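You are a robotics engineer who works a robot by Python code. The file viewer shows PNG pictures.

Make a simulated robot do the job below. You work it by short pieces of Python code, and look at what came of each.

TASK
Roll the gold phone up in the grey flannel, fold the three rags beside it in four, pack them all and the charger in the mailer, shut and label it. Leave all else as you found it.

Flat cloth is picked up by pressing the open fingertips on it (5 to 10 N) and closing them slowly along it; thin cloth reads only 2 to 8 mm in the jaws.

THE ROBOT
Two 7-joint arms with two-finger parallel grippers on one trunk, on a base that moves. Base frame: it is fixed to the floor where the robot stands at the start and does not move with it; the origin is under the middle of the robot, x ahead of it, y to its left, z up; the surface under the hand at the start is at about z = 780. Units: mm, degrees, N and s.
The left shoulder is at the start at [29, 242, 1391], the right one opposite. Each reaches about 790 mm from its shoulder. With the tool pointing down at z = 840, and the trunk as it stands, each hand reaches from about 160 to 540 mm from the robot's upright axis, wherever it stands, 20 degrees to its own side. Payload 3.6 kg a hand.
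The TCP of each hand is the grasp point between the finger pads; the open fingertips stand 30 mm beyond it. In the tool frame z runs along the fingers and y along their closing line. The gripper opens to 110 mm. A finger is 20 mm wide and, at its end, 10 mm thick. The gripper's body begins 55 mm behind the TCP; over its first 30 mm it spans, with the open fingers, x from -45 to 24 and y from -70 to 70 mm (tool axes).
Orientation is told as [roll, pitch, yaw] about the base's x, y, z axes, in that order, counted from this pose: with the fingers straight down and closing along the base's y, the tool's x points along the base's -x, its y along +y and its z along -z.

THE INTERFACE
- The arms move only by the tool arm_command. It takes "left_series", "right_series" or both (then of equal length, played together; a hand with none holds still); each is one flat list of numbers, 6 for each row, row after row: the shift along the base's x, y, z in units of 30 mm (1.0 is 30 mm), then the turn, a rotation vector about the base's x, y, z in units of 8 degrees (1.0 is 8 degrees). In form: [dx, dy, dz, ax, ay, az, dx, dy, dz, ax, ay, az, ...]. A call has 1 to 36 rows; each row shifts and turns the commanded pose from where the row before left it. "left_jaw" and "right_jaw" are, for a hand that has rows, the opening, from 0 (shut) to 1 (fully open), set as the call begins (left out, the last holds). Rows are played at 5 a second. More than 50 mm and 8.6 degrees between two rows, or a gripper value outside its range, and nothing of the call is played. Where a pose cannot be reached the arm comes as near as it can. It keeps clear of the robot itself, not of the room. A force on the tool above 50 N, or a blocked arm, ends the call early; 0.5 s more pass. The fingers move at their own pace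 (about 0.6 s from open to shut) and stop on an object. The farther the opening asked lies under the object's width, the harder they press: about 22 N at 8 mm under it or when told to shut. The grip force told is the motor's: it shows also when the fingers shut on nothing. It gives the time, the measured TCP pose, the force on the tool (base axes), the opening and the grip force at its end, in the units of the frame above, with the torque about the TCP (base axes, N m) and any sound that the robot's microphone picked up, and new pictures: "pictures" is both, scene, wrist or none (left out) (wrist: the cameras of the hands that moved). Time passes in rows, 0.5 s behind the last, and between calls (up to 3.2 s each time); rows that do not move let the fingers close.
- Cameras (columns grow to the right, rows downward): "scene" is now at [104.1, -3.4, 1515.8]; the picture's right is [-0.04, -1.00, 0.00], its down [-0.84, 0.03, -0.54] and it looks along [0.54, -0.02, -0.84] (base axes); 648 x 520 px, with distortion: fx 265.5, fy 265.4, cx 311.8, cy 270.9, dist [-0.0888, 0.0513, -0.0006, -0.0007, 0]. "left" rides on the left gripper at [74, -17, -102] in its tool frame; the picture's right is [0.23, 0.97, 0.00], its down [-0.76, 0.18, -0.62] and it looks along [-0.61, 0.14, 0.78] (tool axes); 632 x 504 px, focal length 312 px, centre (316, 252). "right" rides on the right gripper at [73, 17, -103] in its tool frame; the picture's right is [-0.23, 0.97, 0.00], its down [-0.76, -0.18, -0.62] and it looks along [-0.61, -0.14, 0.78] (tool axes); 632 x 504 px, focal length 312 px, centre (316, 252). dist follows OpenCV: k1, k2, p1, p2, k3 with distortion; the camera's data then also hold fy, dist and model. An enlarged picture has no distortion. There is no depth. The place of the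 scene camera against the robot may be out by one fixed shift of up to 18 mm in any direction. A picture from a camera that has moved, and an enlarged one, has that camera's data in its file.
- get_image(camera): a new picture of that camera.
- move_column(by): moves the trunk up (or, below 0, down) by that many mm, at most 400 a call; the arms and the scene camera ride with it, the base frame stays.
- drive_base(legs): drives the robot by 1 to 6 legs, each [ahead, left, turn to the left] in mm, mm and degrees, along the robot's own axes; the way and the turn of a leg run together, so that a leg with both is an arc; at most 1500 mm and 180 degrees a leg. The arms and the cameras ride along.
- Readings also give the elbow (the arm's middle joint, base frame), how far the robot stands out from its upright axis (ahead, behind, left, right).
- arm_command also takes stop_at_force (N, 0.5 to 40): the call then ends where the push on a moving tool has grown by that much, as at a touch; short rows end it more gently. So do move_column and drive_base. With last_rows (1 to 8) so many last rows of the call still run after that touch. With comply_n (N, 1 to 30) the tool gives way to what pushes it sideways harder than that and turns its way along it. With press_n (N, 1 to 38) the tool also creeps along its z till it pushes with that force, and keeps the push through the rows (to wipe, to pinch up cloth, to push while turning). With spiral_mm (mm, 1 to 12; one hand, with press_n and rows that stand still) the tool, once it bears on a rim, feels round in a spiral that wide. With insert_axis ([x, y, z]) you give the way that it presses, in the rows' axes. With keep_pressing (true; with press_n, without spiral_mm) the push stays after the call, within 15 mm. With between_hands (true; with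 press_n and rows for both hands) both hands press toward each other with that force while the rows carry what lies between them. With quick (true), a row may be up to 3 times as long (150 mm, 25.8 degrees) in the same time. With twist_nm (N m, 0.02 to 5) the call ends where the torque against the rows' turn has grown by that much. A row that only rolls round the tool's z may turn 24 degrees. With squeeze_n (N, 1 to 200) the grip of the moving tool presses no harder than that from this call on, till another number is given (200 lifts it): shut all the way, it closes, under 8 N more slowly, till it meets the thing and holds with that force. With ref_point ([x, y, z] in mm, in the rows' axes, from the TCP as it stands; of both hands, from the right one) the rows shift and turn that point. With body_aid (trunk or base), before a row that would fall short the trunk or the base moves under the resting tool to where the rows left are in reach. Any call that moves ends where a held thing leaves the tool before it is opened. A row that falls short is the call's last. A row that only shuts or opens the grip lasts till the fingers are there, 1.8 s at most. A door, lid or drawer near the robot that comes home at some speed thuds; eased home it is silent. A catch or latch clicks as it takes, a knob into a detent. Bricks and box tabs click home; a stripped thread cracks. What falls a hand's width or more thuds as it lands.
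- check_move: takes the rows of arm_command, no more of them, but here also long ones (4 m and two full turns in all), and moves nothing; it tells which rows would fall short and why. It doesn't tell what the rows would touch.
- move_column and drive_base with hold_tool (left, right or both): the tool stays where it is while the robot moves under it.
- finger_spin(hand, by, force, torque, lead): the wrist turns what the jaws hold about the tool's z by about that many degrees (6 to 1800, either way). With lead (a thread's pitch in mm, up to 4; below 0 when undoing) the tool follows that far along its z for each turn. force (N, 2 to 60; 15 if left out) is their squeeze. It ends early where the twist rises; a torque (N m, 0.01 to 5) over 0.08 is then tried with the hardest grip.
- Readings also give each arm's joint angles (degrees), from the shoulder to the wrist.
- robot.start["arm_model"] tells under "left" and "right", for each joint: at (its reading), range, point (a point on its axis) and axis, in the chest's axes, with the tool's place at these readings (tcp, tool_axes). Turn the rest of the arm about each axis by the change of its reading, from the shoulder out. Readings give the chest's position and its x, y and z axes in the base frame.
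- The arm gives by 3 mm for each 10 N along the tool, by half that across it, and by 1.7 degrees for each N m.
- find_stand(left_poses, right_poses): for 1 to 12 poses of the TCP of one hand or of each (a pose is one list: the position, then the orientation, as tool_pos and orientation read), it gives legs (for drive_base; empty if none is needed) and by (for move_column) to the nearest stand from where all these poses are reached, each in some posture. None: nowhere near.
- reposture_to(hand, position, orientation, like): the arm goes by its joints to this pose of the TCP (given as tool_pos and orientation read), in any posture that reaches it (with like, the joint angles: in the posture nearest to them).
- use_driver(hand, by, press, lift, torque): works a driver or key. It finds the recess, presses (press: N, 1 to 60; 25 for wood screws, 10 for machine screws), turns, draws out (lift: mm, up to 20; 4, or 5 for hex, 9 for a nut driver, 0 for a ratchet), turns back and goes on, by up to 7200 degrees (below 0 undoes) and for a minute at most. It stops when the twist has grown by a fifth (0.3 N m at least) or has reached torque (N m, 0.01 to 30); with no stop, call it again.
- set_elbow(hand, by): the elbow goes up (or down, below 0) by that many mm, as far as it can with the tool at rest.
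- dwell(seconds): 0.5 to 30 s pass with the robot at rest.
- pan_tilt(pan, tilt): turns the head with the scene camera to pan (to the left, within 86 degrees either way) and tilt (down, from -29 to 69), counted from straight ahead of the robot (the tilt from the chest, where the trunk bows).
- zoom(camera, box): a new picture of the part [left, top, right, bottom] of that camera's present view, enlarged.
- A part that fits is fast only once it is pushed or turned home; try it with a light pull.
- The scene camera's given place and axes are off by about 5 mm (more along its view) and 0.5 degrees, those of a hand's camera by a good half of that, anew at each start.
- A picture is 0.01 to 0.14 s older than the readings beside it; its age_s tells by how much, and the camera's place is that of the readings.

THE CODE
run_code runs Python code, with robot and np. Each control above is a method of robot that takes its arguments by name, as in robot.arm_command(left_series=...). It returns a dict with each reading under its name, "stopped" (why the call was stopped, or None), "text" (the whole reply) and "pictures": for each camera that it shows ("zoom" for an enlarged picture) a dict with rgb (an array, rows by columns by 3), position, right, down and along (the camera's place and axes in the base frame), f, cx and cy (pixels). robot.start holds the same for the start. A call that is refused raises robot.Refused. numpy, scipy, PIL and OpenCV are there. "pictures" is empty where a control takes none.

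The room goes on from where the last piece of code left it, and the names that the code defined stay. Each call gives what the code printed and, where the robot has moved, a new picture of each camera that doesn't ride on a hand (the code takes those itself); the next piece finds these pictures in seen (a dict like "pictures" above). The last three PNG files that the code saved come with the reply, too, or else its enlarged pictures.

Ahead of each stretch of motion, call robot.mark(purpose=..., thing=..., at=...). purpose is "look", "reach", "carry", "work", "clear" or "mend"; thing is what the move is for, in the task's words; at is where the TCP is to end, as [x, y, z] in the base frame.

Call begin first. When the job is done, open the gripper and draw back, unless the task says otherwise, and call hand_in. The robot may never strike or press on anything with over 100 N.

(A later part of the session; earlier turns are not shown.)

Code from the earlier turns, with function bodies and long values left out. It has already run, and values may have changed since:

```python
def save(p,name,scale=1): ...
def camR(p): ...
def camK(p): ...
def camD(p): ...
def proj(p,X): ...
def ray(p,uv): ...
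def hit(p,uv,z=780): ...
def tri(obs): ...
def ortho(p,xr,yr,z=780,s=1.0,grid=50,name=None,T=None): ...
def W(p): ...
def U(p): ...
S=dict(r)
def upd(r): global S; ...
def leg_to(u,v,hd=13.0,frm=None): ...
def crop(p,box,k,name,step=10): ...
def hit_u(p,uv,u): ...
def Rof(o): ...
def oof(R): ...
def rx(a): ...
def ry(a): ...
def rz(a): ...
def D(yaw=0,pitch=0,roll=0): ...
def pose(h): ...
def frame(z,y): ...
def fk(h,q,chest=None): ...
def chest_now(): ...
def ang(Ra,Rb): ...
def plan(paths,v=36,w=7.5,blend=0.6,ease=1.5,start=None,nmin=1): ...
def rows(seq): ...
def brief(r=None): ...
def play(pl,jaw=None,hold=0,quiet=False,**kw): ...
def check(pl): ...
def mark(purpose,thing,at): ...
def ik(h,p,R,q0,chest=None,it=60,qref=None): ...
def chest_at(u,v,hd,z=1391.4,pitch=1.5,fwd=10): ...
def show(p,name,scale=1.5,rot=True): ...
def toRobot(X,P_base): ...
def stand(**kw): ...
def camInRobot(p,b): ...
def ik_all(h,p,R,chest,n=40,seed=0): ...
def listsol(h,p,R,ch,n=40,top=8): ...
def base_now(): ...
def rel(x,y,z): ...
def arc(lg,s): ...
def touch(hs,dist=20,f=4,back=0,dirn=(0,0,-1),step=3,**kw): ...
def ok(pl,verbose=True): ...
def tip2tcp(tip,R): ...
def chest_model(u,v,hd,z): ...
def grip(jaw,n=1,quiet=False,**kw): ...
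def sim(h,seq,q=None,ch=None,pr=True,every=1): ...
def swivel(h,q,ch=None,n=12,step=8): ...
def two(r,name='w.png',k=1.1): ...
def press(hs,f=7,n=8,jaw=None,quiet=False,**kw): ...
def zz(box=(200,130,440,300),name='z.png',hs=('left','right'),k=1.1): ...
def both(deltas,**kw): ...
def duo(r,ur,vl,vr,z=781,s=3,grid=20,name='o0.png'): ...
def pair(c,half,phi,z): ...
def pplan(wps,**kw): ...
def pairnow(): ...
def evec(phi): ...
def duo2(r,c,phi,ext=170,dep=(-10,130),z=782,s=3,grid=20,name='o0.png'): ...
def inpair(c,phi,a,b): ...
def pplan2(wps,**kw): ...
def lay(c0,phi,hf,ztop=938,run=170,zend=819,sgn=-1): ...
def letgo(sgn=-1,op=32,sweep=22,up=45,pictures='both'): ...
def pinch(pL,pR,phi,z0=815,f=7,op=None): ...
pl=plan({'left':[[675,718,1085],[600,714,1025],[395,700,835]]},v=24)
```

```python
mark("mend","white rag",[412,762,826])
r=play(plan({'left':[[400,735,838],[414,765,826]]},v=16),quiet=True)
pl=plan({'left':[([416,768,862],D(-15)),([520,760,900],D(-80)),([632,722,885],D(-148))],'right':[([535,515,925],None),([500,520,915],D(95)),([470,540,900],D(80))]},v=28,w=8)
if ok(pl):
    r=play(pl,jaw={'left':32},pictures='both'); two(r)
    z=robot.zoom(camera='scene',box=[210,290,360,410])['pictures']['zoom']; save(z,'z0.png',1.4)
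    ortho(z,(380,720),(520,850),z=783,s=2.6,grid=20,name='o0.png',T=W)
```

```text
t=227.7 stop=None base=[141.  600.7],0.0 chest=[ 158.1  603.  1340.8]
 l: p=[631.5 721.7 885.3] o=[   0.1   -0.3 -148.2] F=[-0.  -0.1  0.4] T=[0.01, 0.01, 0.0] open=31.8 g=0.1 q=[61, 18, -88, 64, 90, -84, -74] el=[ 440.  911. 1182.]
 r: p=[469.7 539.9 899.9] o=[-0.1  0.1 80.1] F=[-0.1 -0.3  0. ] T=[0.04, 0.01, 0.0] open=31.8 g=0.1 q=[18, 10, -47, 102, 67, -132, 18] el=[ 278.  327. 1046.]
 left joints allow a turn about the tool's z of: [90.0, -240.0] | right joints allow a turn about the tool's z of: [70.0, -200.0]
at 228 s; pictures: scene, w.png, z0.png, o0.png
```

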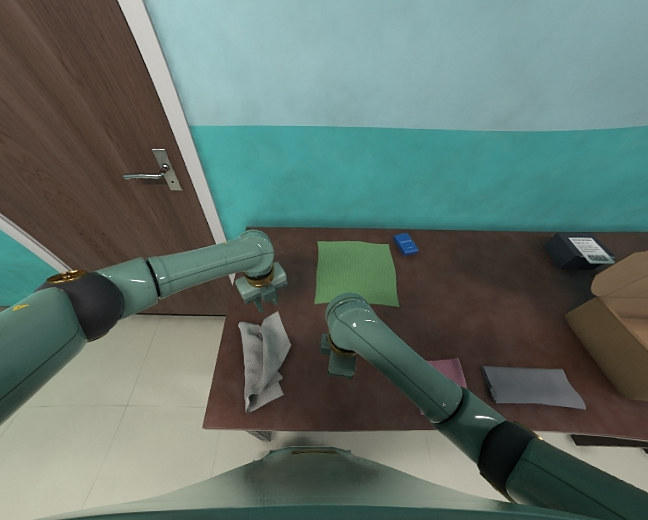

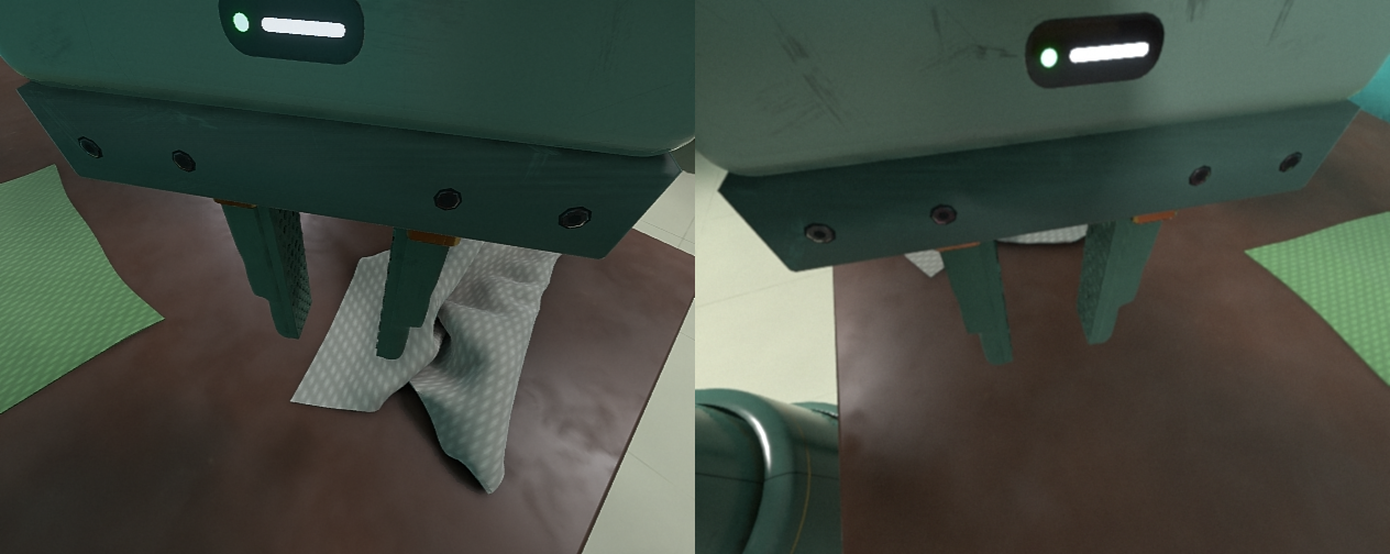

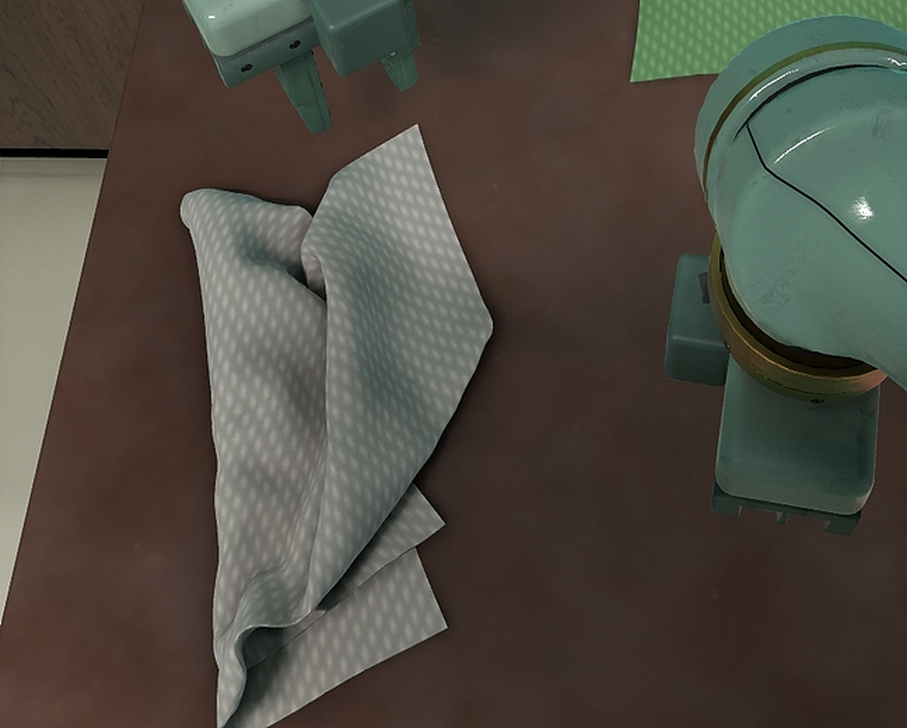

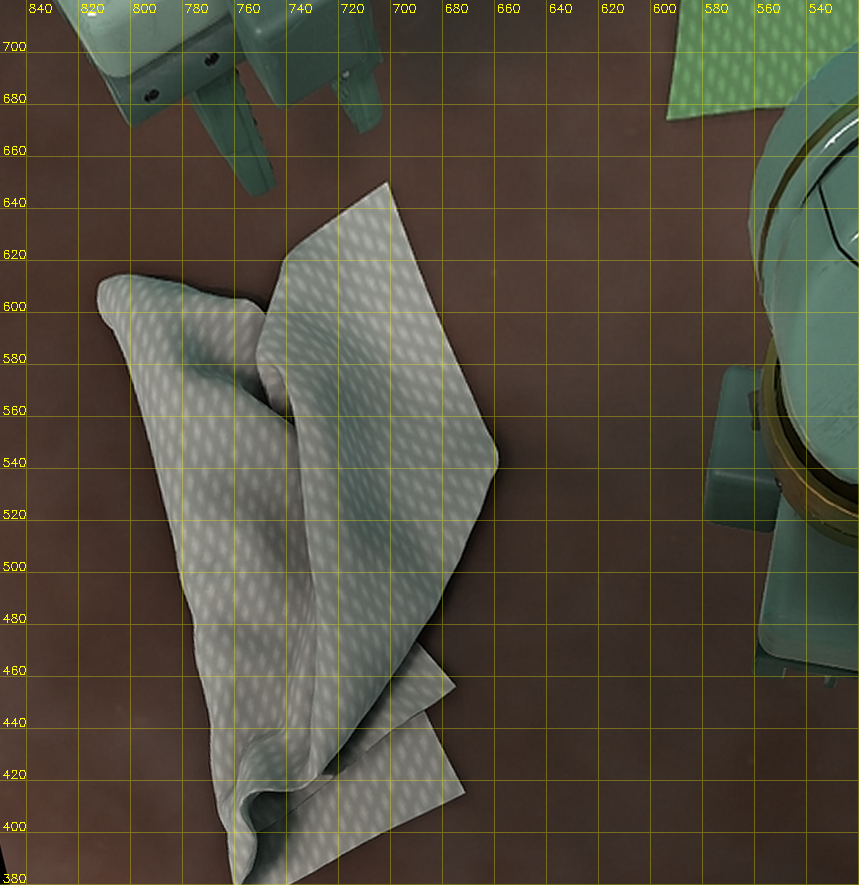

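```python
ortho(r['pictures']['left'],(560,700),(630,790),z=782,s=5,grid=10,name='o0.png',T=W)
K3=np.array([657,699.]); e1=np.array([-0.924,-0.383]); n1=np.array([-0.383,0.924])
pk=K3+16*e1+13*n1; print(pk)
print(check(plan({'left':[([*pk,808],D(-157))]})))
```

```text
[637.2 704.9]
every row is in reach
at 228 s; pictures: scene, o0.png
```

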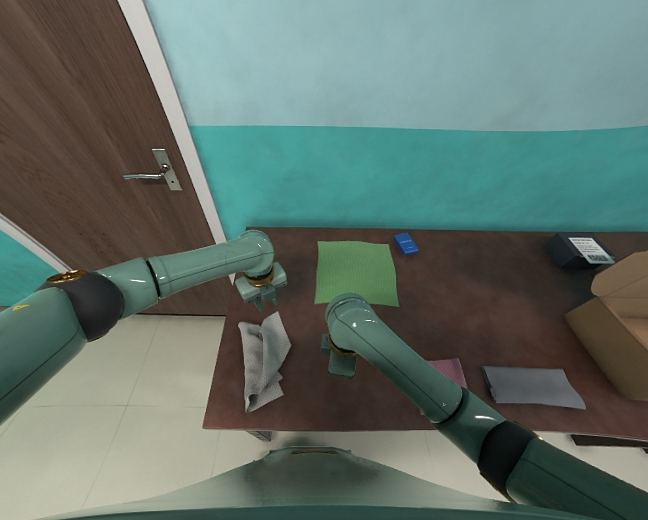

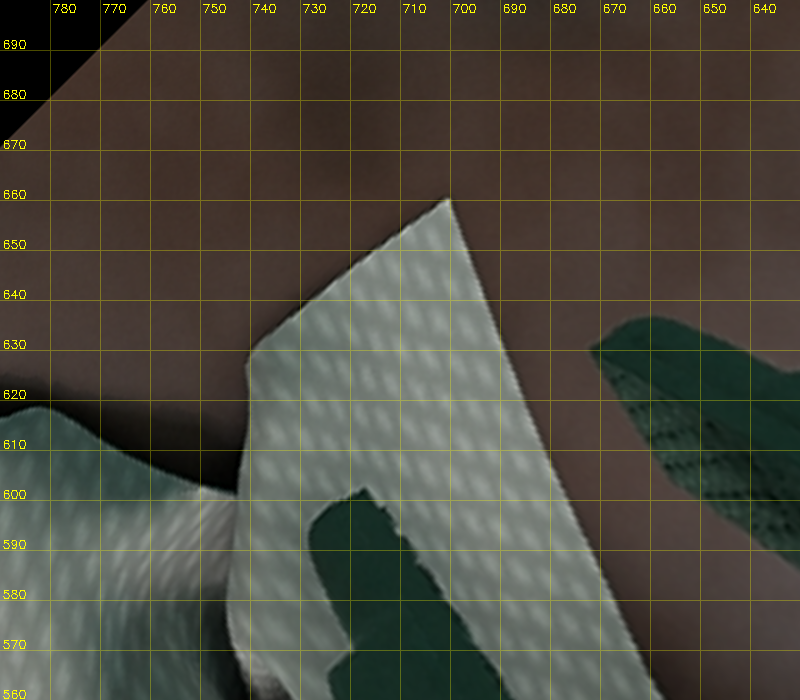

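```python
def pinch1(h,p,R,z0=815,f=7,sq=30,op=None):
    pl=plan({h:[([*p,z0+12],R),([*p,z0],R)]},v=[24,14],blend=0.3)
    if not ok(pl): return None
    play(pl,quiet=True,jaw={h:op} if op else None); press([h],f,4,quiet=True)
    return press([h],f,2,jaw=0,squeeze_n=sq,pictures='wrist')
mark("mend","white rag, far corner",[636,705,811])
r=pinch1('left',(635.6,704.5),D(-157)); zz((170,70,470,310),'z1.png',hs=('left',))
if 1.2<S['left_opening']<10:
    pl=plan({'left':[([640,715,850],None),([640,735,905],D(-150))],'right':[([466,590,890],None),([462,655,868],D(50))]},v=24)
    if ok(pl):
        r=play(pl,jaw={'left':0},pictures='both'); two(r)
        ortho(r['pictures']['right'],(380,560),(600,780),z=782,s=5,grid=10,name='o0.png',T=W)
```

```text
t=230.8 stop=None base=[141.  600.7],0.0 chest=[ 157.1  603.2 1340.7]
 l: p=[635.7 703.9 811.1] o=[  -0.1    0.1 -157.1] F=[-0.7  1.3  7.2] T=[0.06, 0.05, -0.02] open=2.6 g=22.2 q=[55, 4, -87, 38, 85, -72, -98] el=[ 427.  838. 1150.]
 r: p=[469.3 539.7 900. ] o=[-0.1  0.1 80.1] F=[ 0.2 -0.5  0. ] T=[0.07, 0.03, 0.01] open=31.8 g=0.1 q=[18, 10, -47, 102, 67, -132, 18] el=[ 278.  327. 1046.]
 left_mean force: [-0.94, 1.08, 7.05] | right_mean force: [0.25, -0.43, 0.08] | left joints allow a turn about the tool's z of: [70.0, -270.0]
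t=233.0 stop=None base=[141.  600.7],0.0 chest=[ 157.5  603.2 1341.1]
 l: p=[639.5 735.9 903.3] o=[   0.2    0.2 -149.8] F=[0.3 0.  0.1] T=[-0.01, 0.04, -0.04] open=2.6 g=22.2 q=[62, 20, -85, 67, 90, -87, -75] el=[ 439.  925. 1187.]
 r: p=[463.1 655.1 868.2] o=[-0.1  0.  49.8] F=[ 0.1 -0.   0.2] T=[-0.0, 0.03, 0.03] open=31.8 g=0.0 q=[22, -6, -55, 80, 52, -118, 46] el=[ 294.  420. 1056.]
 left joints allow a turn about the tool's z of: [90.0, -240.0] | right joints allow a turn about the tool's z of: [0.0, -230.0]
at 233 s; pictures: scene, z1.png, w.png, o0.png
```

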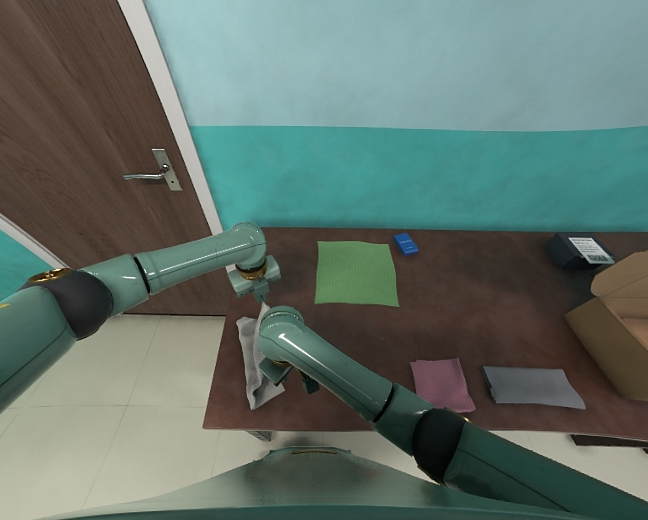

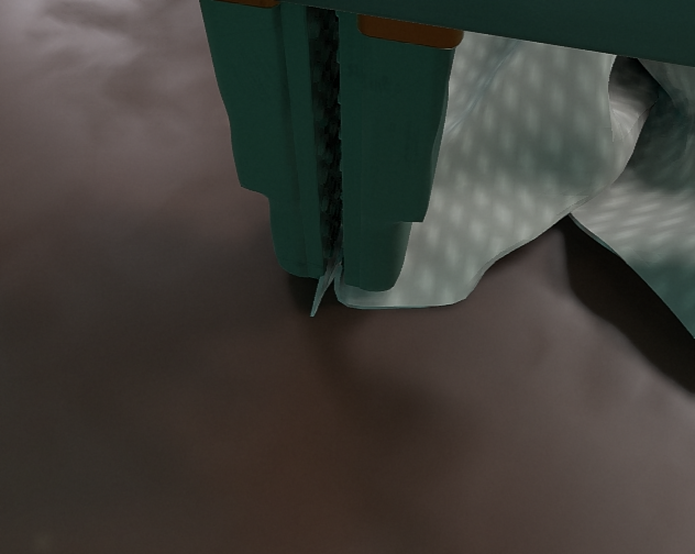

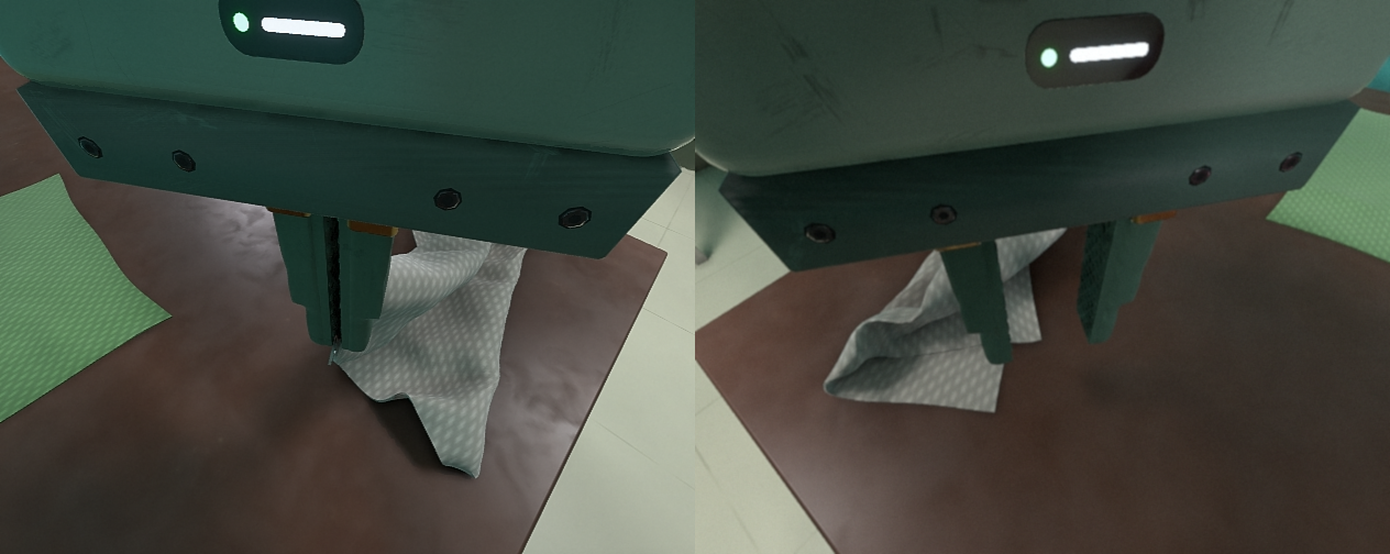

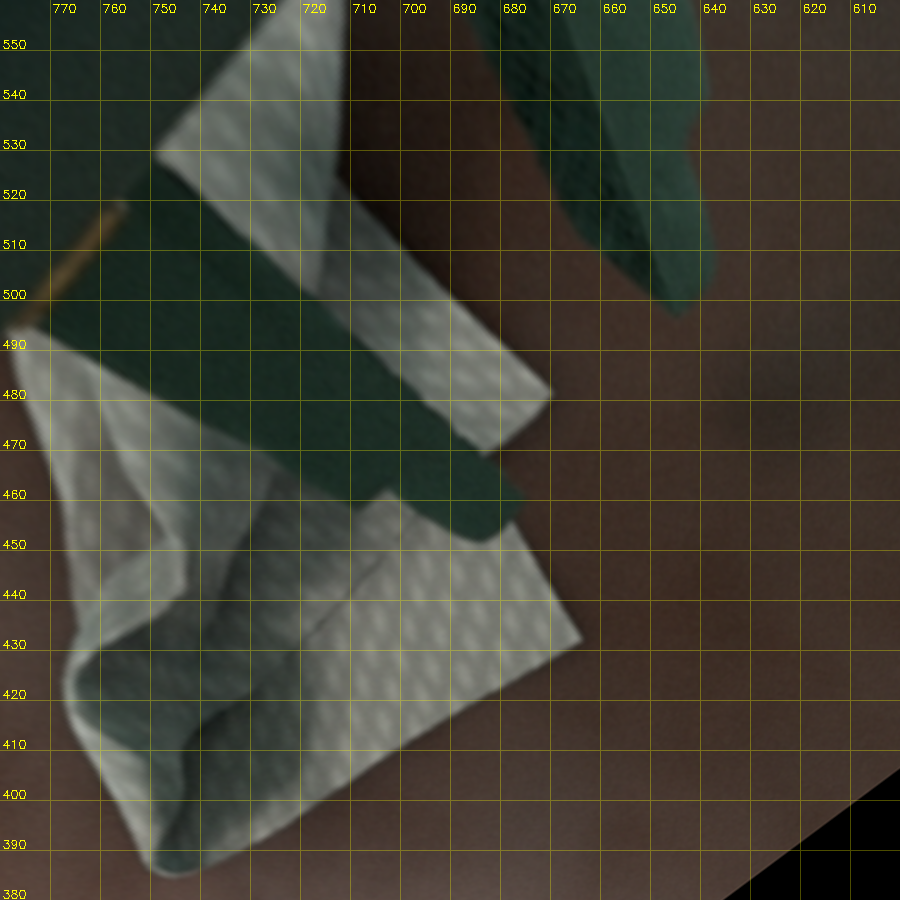

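```python
for yw in (5,20,35): print(yw,check(plan({'right':[([484,679,823],D(yw)),([484,679,808],D(yw))]})))
```

```text
5 every row is in reach
20 every row is in reach
35 every row is in reach
at 233 s; pictures: scene
```

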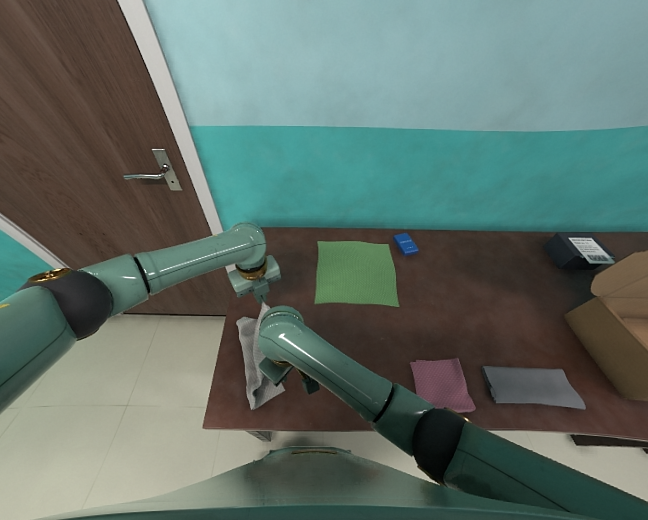

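```python
mark("mend","white rag, near corner",[485,680,811])
r=pinch1('right',(484.5,680),D(8),z0=816,op=26); zz((170,70,470,310),'z1.png',hs=('right',))
if 0.8<S['right_opening']<10:
    r=play(plan({'right':[([486,672,850],None)]},v=16),jaw={'right':0},pictures='wrist'); show(r['pictures']['right'],'r.png',1.4)
```

```text
t=237.0 stop=None base=[141.  600.7],0.0 chest=[ 157.3  603.2 1341.1]
 l: p=[639.1 735.9 903.1] o=[   0.2    0.2 -149.8] F=[ 0.4 -0.1  0.3] T=[0.02, 0.06, -0.04] open=2.6 g=22.3 q=[62, 20, -85, 67, 90, -87, -75] el=[ 439.  925. 1187.]
 r: p=[484.1 681.2 812.2] o=[ 0.2 -0.1  8.3] F=[-1.3  0.5  6.6] T=[0.1, 0.07, 0.0] open=1.1 g=22.4 q=[32, -11, -67, 56, 52, -94, 80] el=[ 337.  446. 1085.]
 left_mean force: [0.35, -0.05, 0.28] | right_mean force: [-1.14, 0.41, 6.8] | right joints allow a turn about the tool's z of: [0.0, -260.0]
t=238.1 stop=None base=[141.  600.7],0.0 chest=[ 157.7  603.  1341. ]
 l: p=[639.5 735.9 903.1] o=[   0.2    0.2 -149.8] F=[ 0.5 -0.1  0.3] T=[0.0, 0.06, -0.03] open=2.6 g=21.8 q=[62, 20, -85, 67, 90, -87, -75] el=[ 439.  925. 1187.]
 r: p=[485.8 671.1 846.3] o=[-0.  -0.1  8.2] F=[ 0.3 -0.2  0. ] T=[0.02, 0.04, 0.01] open=1.1 g=21.8 q=[32, -7, -64, 67, 56, -105, 86] el=[ 336.  426. 1079.]
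 right joints allow a turn about the tool's z of: [30.0, -270.0]
at 238 s; pictures: scene, z1.png, r.png
```

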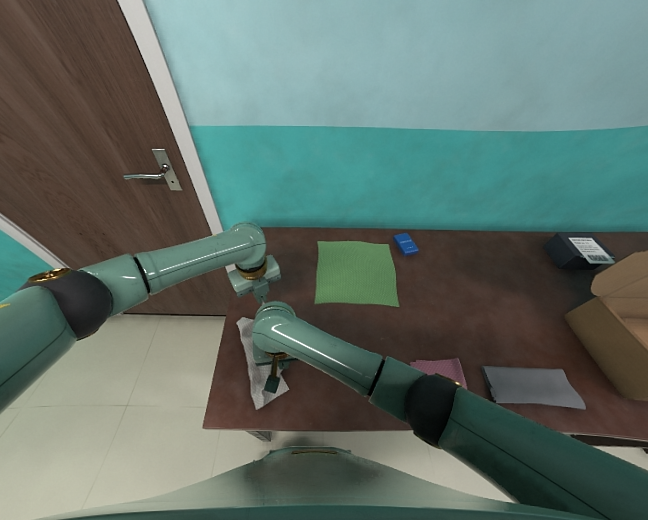

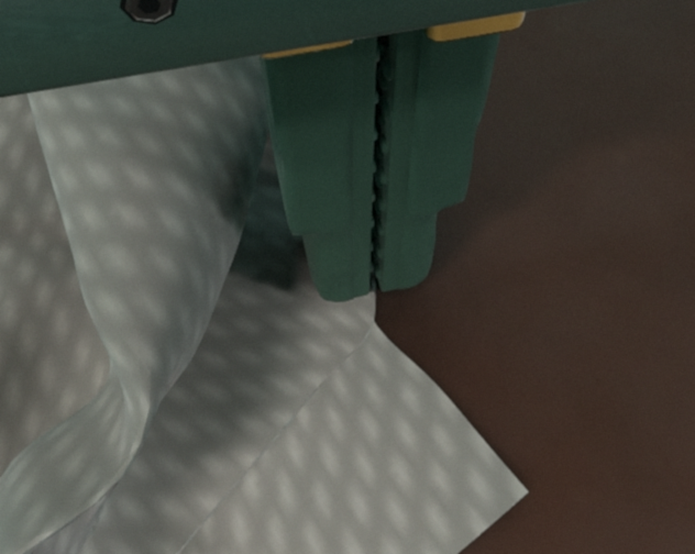

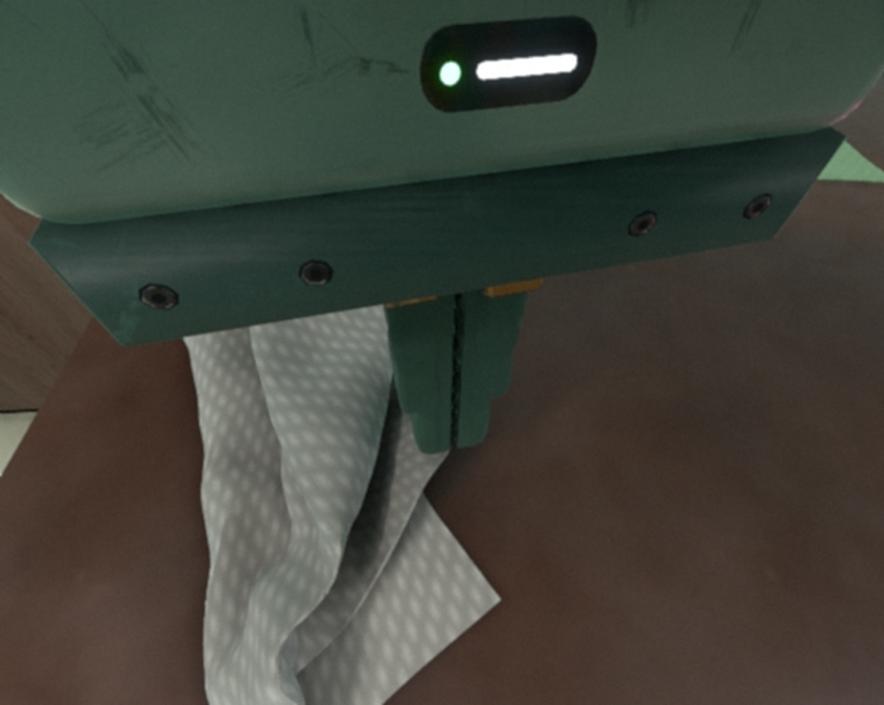

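```python
def pr(c,half,phi,z,dl=0,dr=0):
    (a,_),(b,_)=pair(c,half,phi,z); return (a,D(phi-90+dl)),(b,D(phi+90+dr))
P=[pr((565,690),98,-58,930,0,-12),pr((580,670),112,-25,1010,0,-10),pr((595,665),114,10,1070,0,-10),pr((602,667),114,35,1088,0,-10)]
pl=plan({'left':[p[0] for p in P],'right':[p[1] for p in P]},v=28,w=6)
mark("mend","white rag",[602,667,1088])
sim('left',pl['left'],every=5);sim('right',pl['right'],every=5)
if ok(pl):
    r=play(pl,jaw={'left':0,'right':0},pictures='both',hold=1); two(r)
    z=robot.zoom(camera='scene',box=[190,210,370,370])['pictures']['zoom']; save(z,'z0.png',1.4)
```

```text
[640. 737. 906.] [ 62.  20. -85.  67.  91. -87. -75.] 0 el [ 440.  925. 1188.]
[641. 752. 956.] [ 67.  25. -84.  75.  97. -94. -58.] 0 el [ 444.  952. 1214.]
[ 619.  772. 1020.] [  73.   34.  -86.   90.  105. -100.  -22.] 0 el [ 438.  995. 1252.]
[ 575.  776. 1069.] [  81.   40.  -90.  105.  112. -102.   17.] 0 el [ 429. 1024. 1289.]
[ 537.  760. 1088.] [  87.   41.  -95.  115.  114. -101.   51.] 0 el [ 431. 1028. 1311.]
[485. 668. 855.] [  31.   -6.  -64.   70.   57. -108.   86.] 0 el [ 336.  422. 1078.]
[499. 615. 956.] [  35.    3.  -58.   93.   82. -137.   83.] 0 el [ 356.  372. 1084.]
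[ 546.  566. 1020.] [  44.    9.  -53.   97.  101. -148.   60.] 0 el [ 396.  336. 1118.]
[ 615.  555. 1069.] [  52.    4.  -45.   84.  106. -156.   27.] 0 el [ 428.  360. 1154.]
[ 667.  574. 1088.] [  57.   -8.  -33.   65.   88. -152.  -15.] 0 el [ 441.  420. 1183.]
t=243.2 stop=None base=[141.  600.7],0.0 chest=[ 158.   603.3 1340.5]
 l: p=[ 537.5  760.1 1087.7] o=[  0.2  -0.3 -55.2] F=[ 0.5 -0.2  0.2] T=[0.02, 0.06, -0.04] open=2.6 g=22.1 q=[87, 41, -95, 115, 113, -101, 50] el=[ 431. 1029. 1312.]
 r: p=[ 667.3  573.1 1088.4] o=[  0.    0.  114.6] F=[ 0.1 -0.1 -0.1] T=[0.01, 0.03, -0.01] open=1.1 g=22.3 q=[65, 0, -51, 65, 99, -138, -15] el=[ 462.  381. 1210.]
 left joints allow a turn about the tool's z of: [250.0, -130.0] | right joints allow a turn about the tool's z of: [190.0, -150.0]
at 244 s; pictures: scene, w.png, z0.png
```

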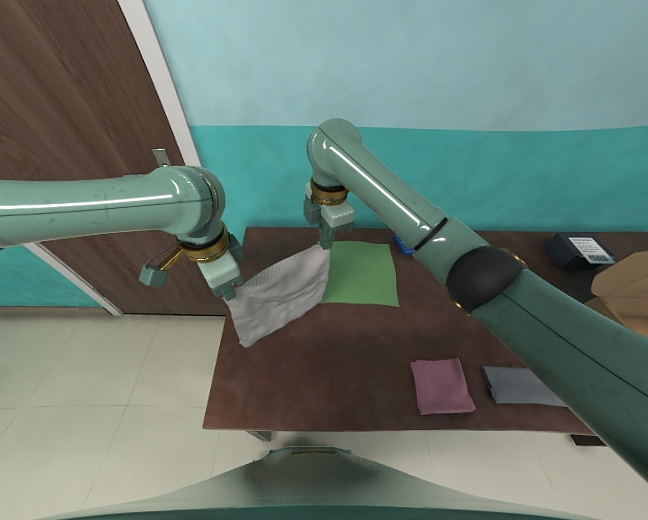

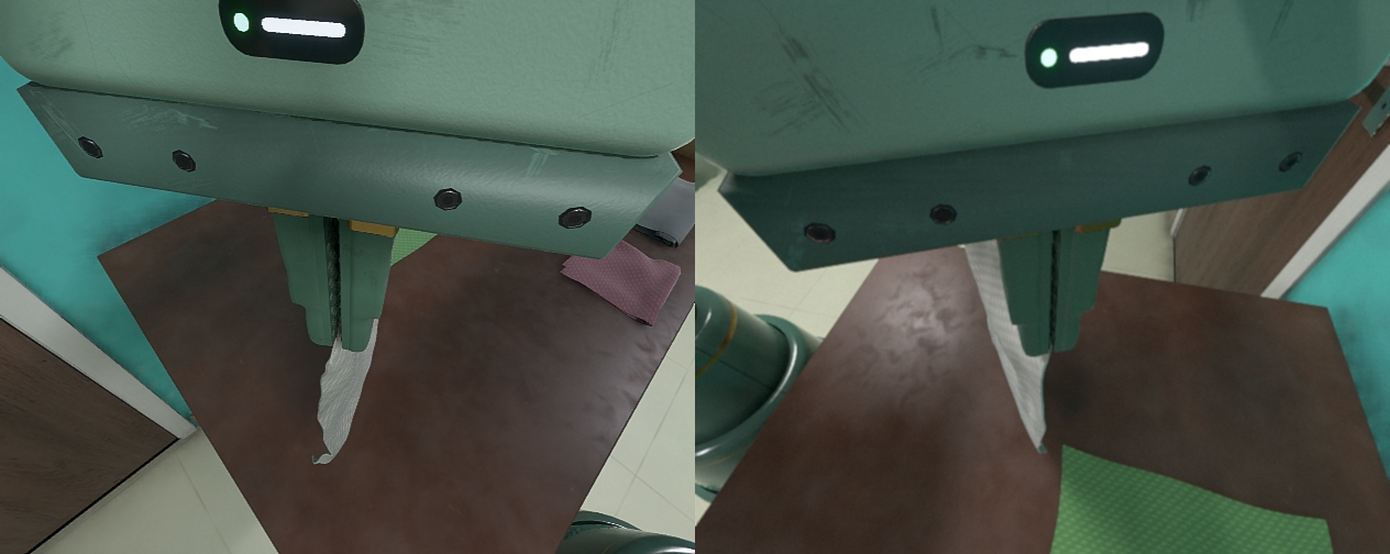

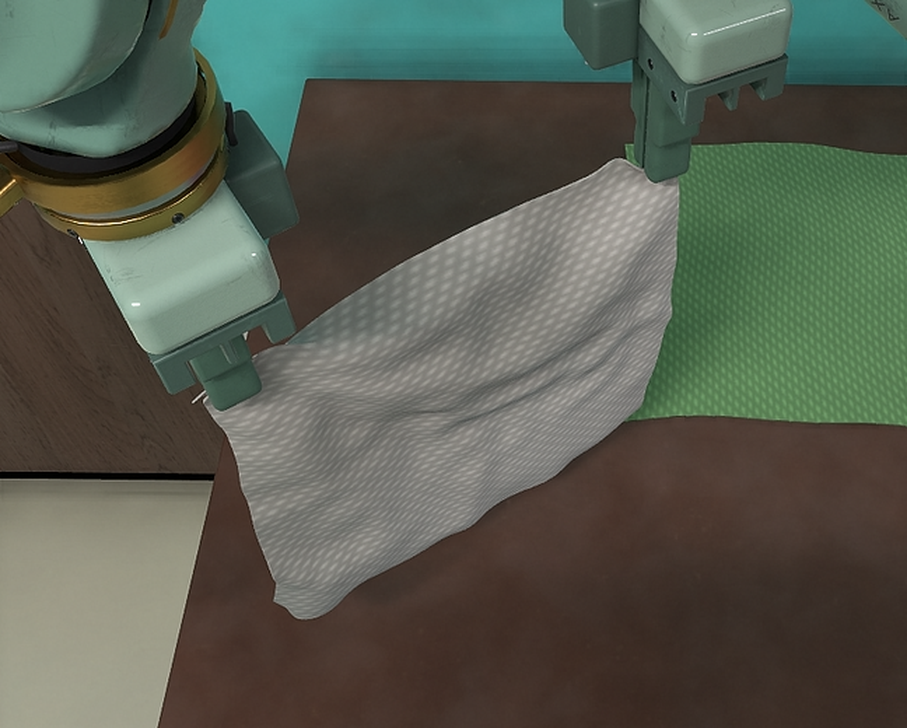

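```python
e=-evec(35)[:2]; c0=np.array([602,667.])
P=[pr(c0+e*14,118,35,1057,0,-10),pr(c0+e*60,118,35,1030,0,-10),pr(c0+e*160,118,35,938,0,-10)]
pl=plan({'left':[p[0] for p in P],'right':[p[1] for p in P]},v=22,blend=0.4)
mark("work","white rag, first fold",[570,645,817])
if ok(pl):
    r=play(pl,pictures='both'); two(r)
    cc=c0+e*160; print(cc)
    duo2(r,cc,35,ext=160,dep=(20,170))
```

```text
t=246.6 stop=None base=[141.  600.7],0.0 chest=[ 157.8  603.4 1341. ]
 l: p=[402.9 672.4 937.8] o=[ -0.1  -0.1 -55.1] F=[ 0.5 -0.4  0.2] T=[-0.0, 0.03, -0.03] open=2.6 g=21.8 q=[66, 25, -107, 120, 82, -94, 75] el=[ 437.  951. 1200.]
 r: p=[538.4 478.8 938.1] o=[ -0.    0.1 115.2] F=[ 0.1  0.4 -0.2] T=[0.0, 0.05, 0.0] open=1.1 g=22.4 q=[35, 23, -53, 99, 83, -125, -18] el=[ 350.  261. 1099.]
 left joints allow a turn about the tool's z of: [250.0, -100.0] | right joints allow a turn about the tool's z of: [210.0, -150.0]
[470.9 575.2]
at 247 s; pictures: scene, w.png, o0.png
```

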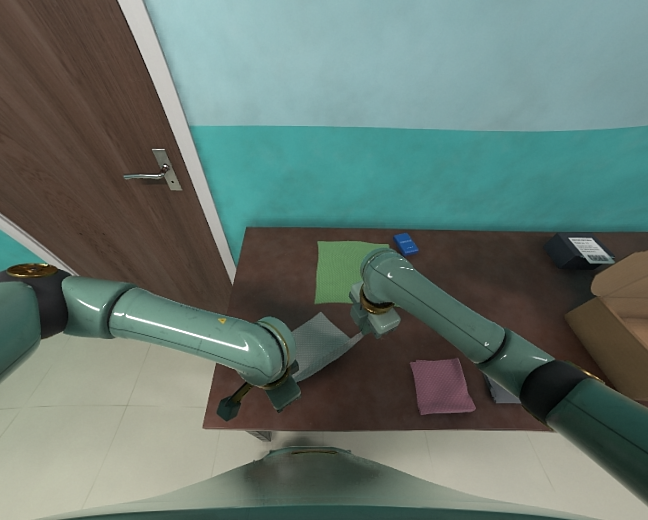

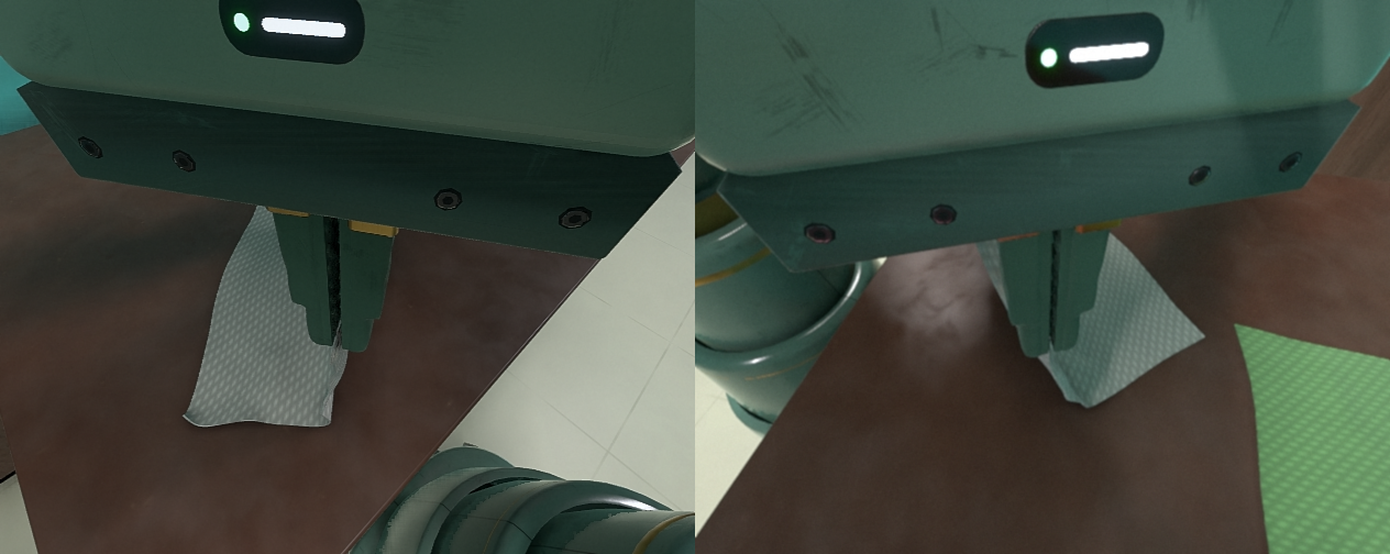

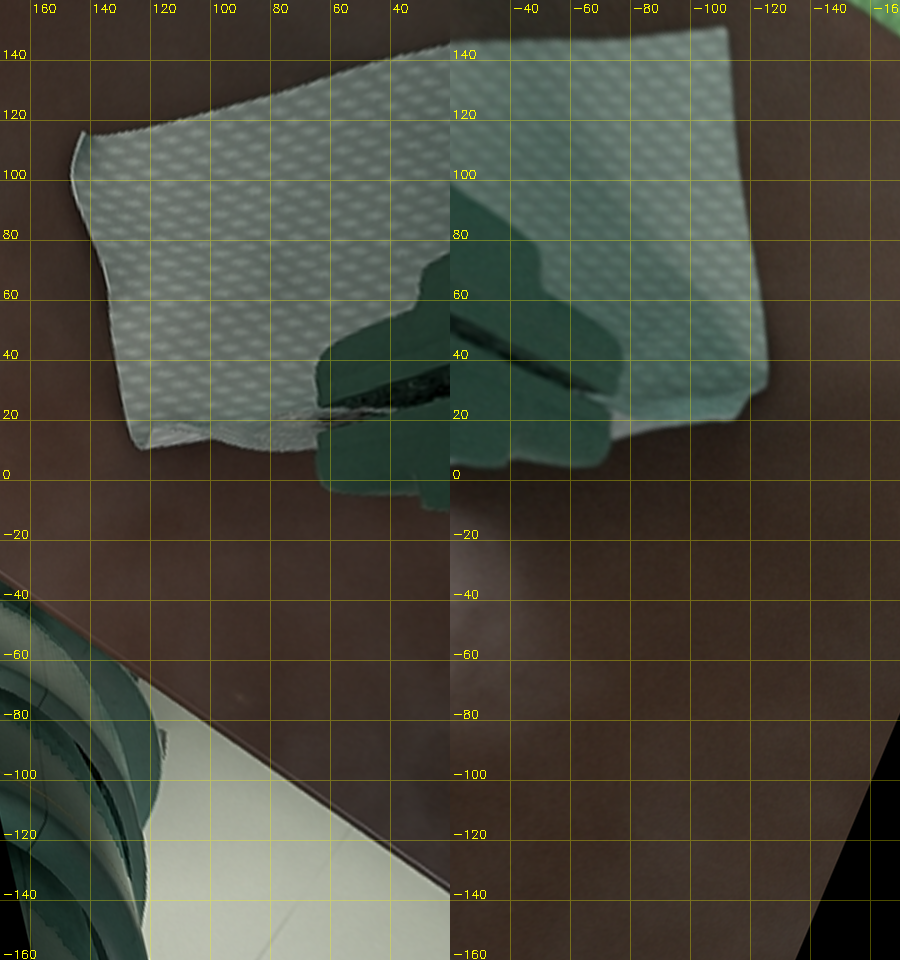

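```python
def P3(a,b,z): return np.r_[inpair(cc,35,a,b),z]
pl=plan({'left':[(P3(40,122,890),D(-50)),(P3(95,126,819),D(-45))],'right':[(P3(72,-111,890),D(122)),(P3(139,-104,819),D(130))]},v=20,blend=0.4)
if ok(pl):
    r=play(pl,pictures='wrist'); duo2(r,cc,35,ext=170,dep=(40,180),name='o1.png')
```

```text
right hand would fall short: row 11 (row 11: the arm is stretched; short by 7.0 mm and 1.0 degrees; the last pose is in reach with the trunk moved by -100.0 mm; with body_aid the robot looks for a place from which the rows are in reach)
at 247 s; pictures: scene
```

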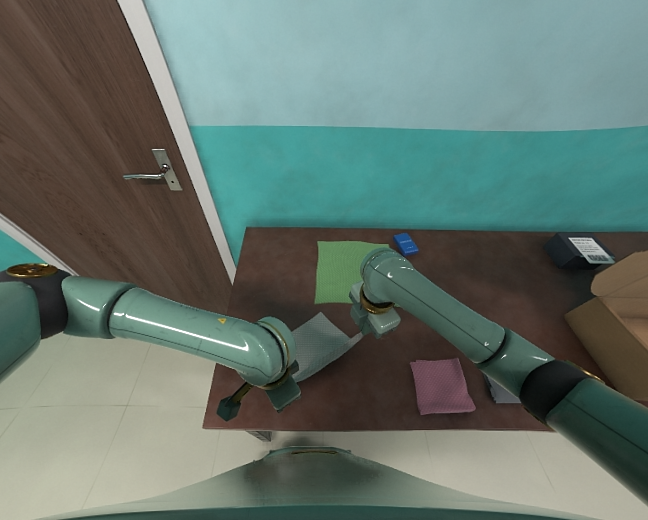

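```python
r=play(plan({'left':[(P3(22,120,932),D(-52))],'right':[(P3(36,-114,932),D(119))]},v=20),quiet=True)
r=upd(robot.move_column(by=-55)); brief(r)
pl=plan({'left':[(P3(60,123,858),D(-48)),(P3(95,126,819),D(-45))],'right':[(P3(100,-108,858),D(126)),(P3(139,-104,819),D(130))]},v=20,blend=0.4)
if ok(pl):
    r=play(pl,pictures='wrist'); duo2(r,cc,35,ext=170,dep=(40,180),name='o1.png')
```

```text
t=249.4 stop=None base=[141.  600.7],0.0 chest=[ 167.3  602.9 1286.2]
 l: p=[419.6 685.8 877.6] o=[ -0.1   0.2 -51.6] F=[ 0.4 -0.2  0.3] T=[0.02, 0.04, -0.04] open=2.6 g=21.5 q=[68, 27, -108, 119, 82, -92, 76] el=[ 444.  963. 1148.]
 r: p=[565.  502.2 876.9] o=[  0.   -0.1 118.8] F=[-0.2 -0.1 -0.1] T=[0.02, -0.01, 0.01] open=1.1 g=22.3 q=[50, 24, -70, 92, 86, -110, -22] el=[ 405.  261. 1084.]
t=251.6 stop=None base=[141.  600.7],0.0 chest=[ 167.7  603.  1286. ]
 l: p=[476.6 733.2 818.4] o=[  0.1   0.1 -45.3] F=[ 0.4 -0.3  0.4] T=[0.01, 0.05, -0.04] open=2.6 g=22.2 q=[63, 33, -106, 104, 76, -80, 61] el=[ 421.  988. 1133.]
 r: p=[644.6 569.4 819. ] o=[  0.1   0.2 130. ] F=[-0.2 -0.1  0.3] T=[0.02, 0.01, 0.0] open=1.1 g=22.1 q=[55, 0, -69, 47, 75, -92, -58] el=[ 434.  391. 1095.]
 left joints allow a turn about the tool's z of: [240.0, -110.0] | right joints allow a turn about the tool's z of: [240.0, -110.0]
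at 252 s; pictures: scene, o1.png
```

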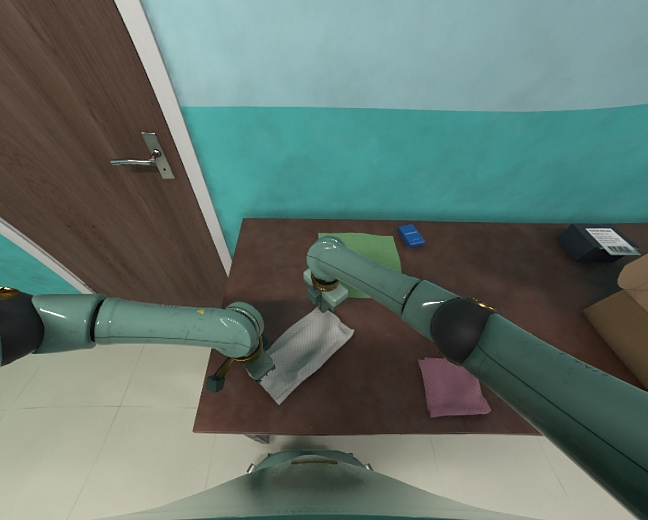

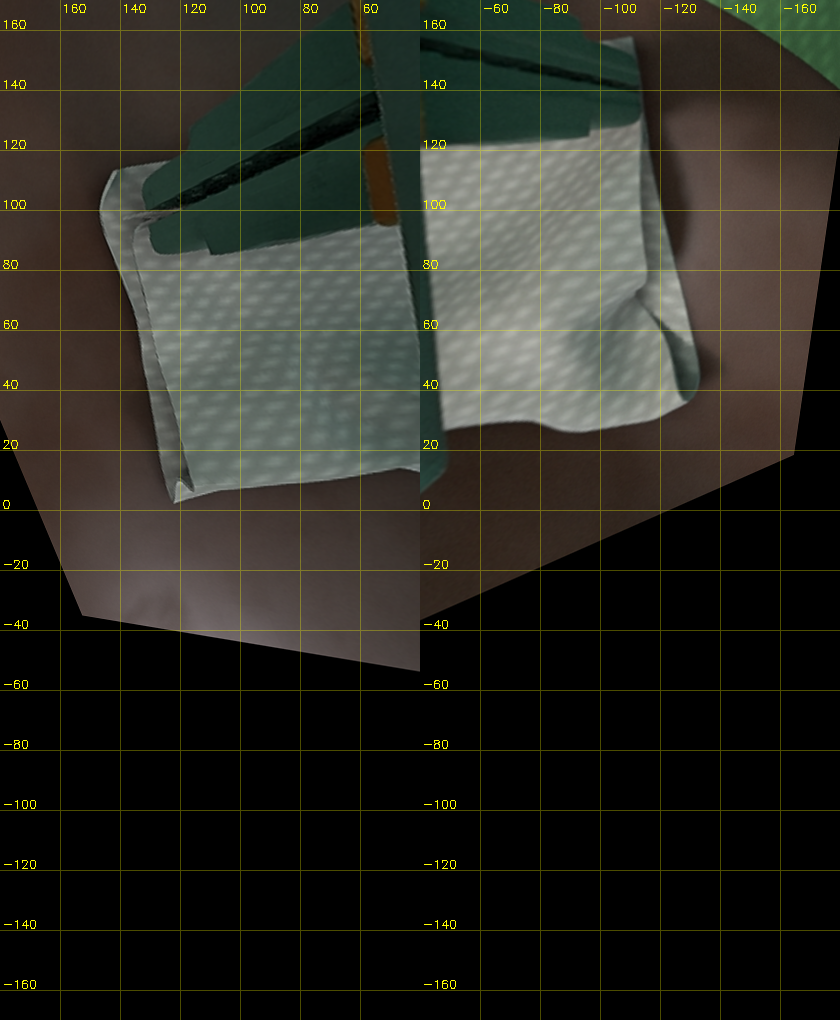

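```python
mark("clear","white rag",[585,675,850])
pl=both([32*evec(44)+[0,0,-1]],v=10)
if ok(pl):
    r=play(pl,jaw={'left':20,'right':20},quiet=True)
    c2=inpair(cc,35,80,5); mark("reach","white rag",[*c2,812])
    c,hf,ph=pairnow()
    pl=pplan([(c[:2],hf,ph-2,852),((555,645),92,-3,868),(c2,60,-48,868)])
    if ok(pl):
        r=play(pl,pictures='both'); duo2(r,c2,-48,ext=150)
        z=robot.zoom(camera='scene',box=[230,290,380,420])['pictures']['zoom']; save(z,'z0.png',1.3)
```

```text
t=256.5 stop=None base=[141.  600.7],0.0 chest=[ 167.8  603.1 1285.9]
 l: p=[578.  665.6 867.4] o=[  -0.1    0.  -138.1] F=[0.3 0.  0.3] T=[-0.01, 0.04, 0.0] open=19.6 g=0.0 q=[72, 18, -101, 84, 94, -84, -42] el=[ 468.  912. 1162.]
 r: p=[489.1 584.9 867.3] o=[-0.1 -0.1 42.2] F=[ 0.3 -0.5 -0.1] T=[0.06, 0.04, 0.02] open=20.0 g=0.0 q=[41, 13, -71, 98, 80, -120, 71] el=[ 381.  316. 1043.]
 left joints allow a turn about the tool's z of: [130.0, -210.0] | right joints allow a turn about the tool's z of: [110.0, -240.0]
at 257 s; pictures: scene, o0.png, z0.png
```

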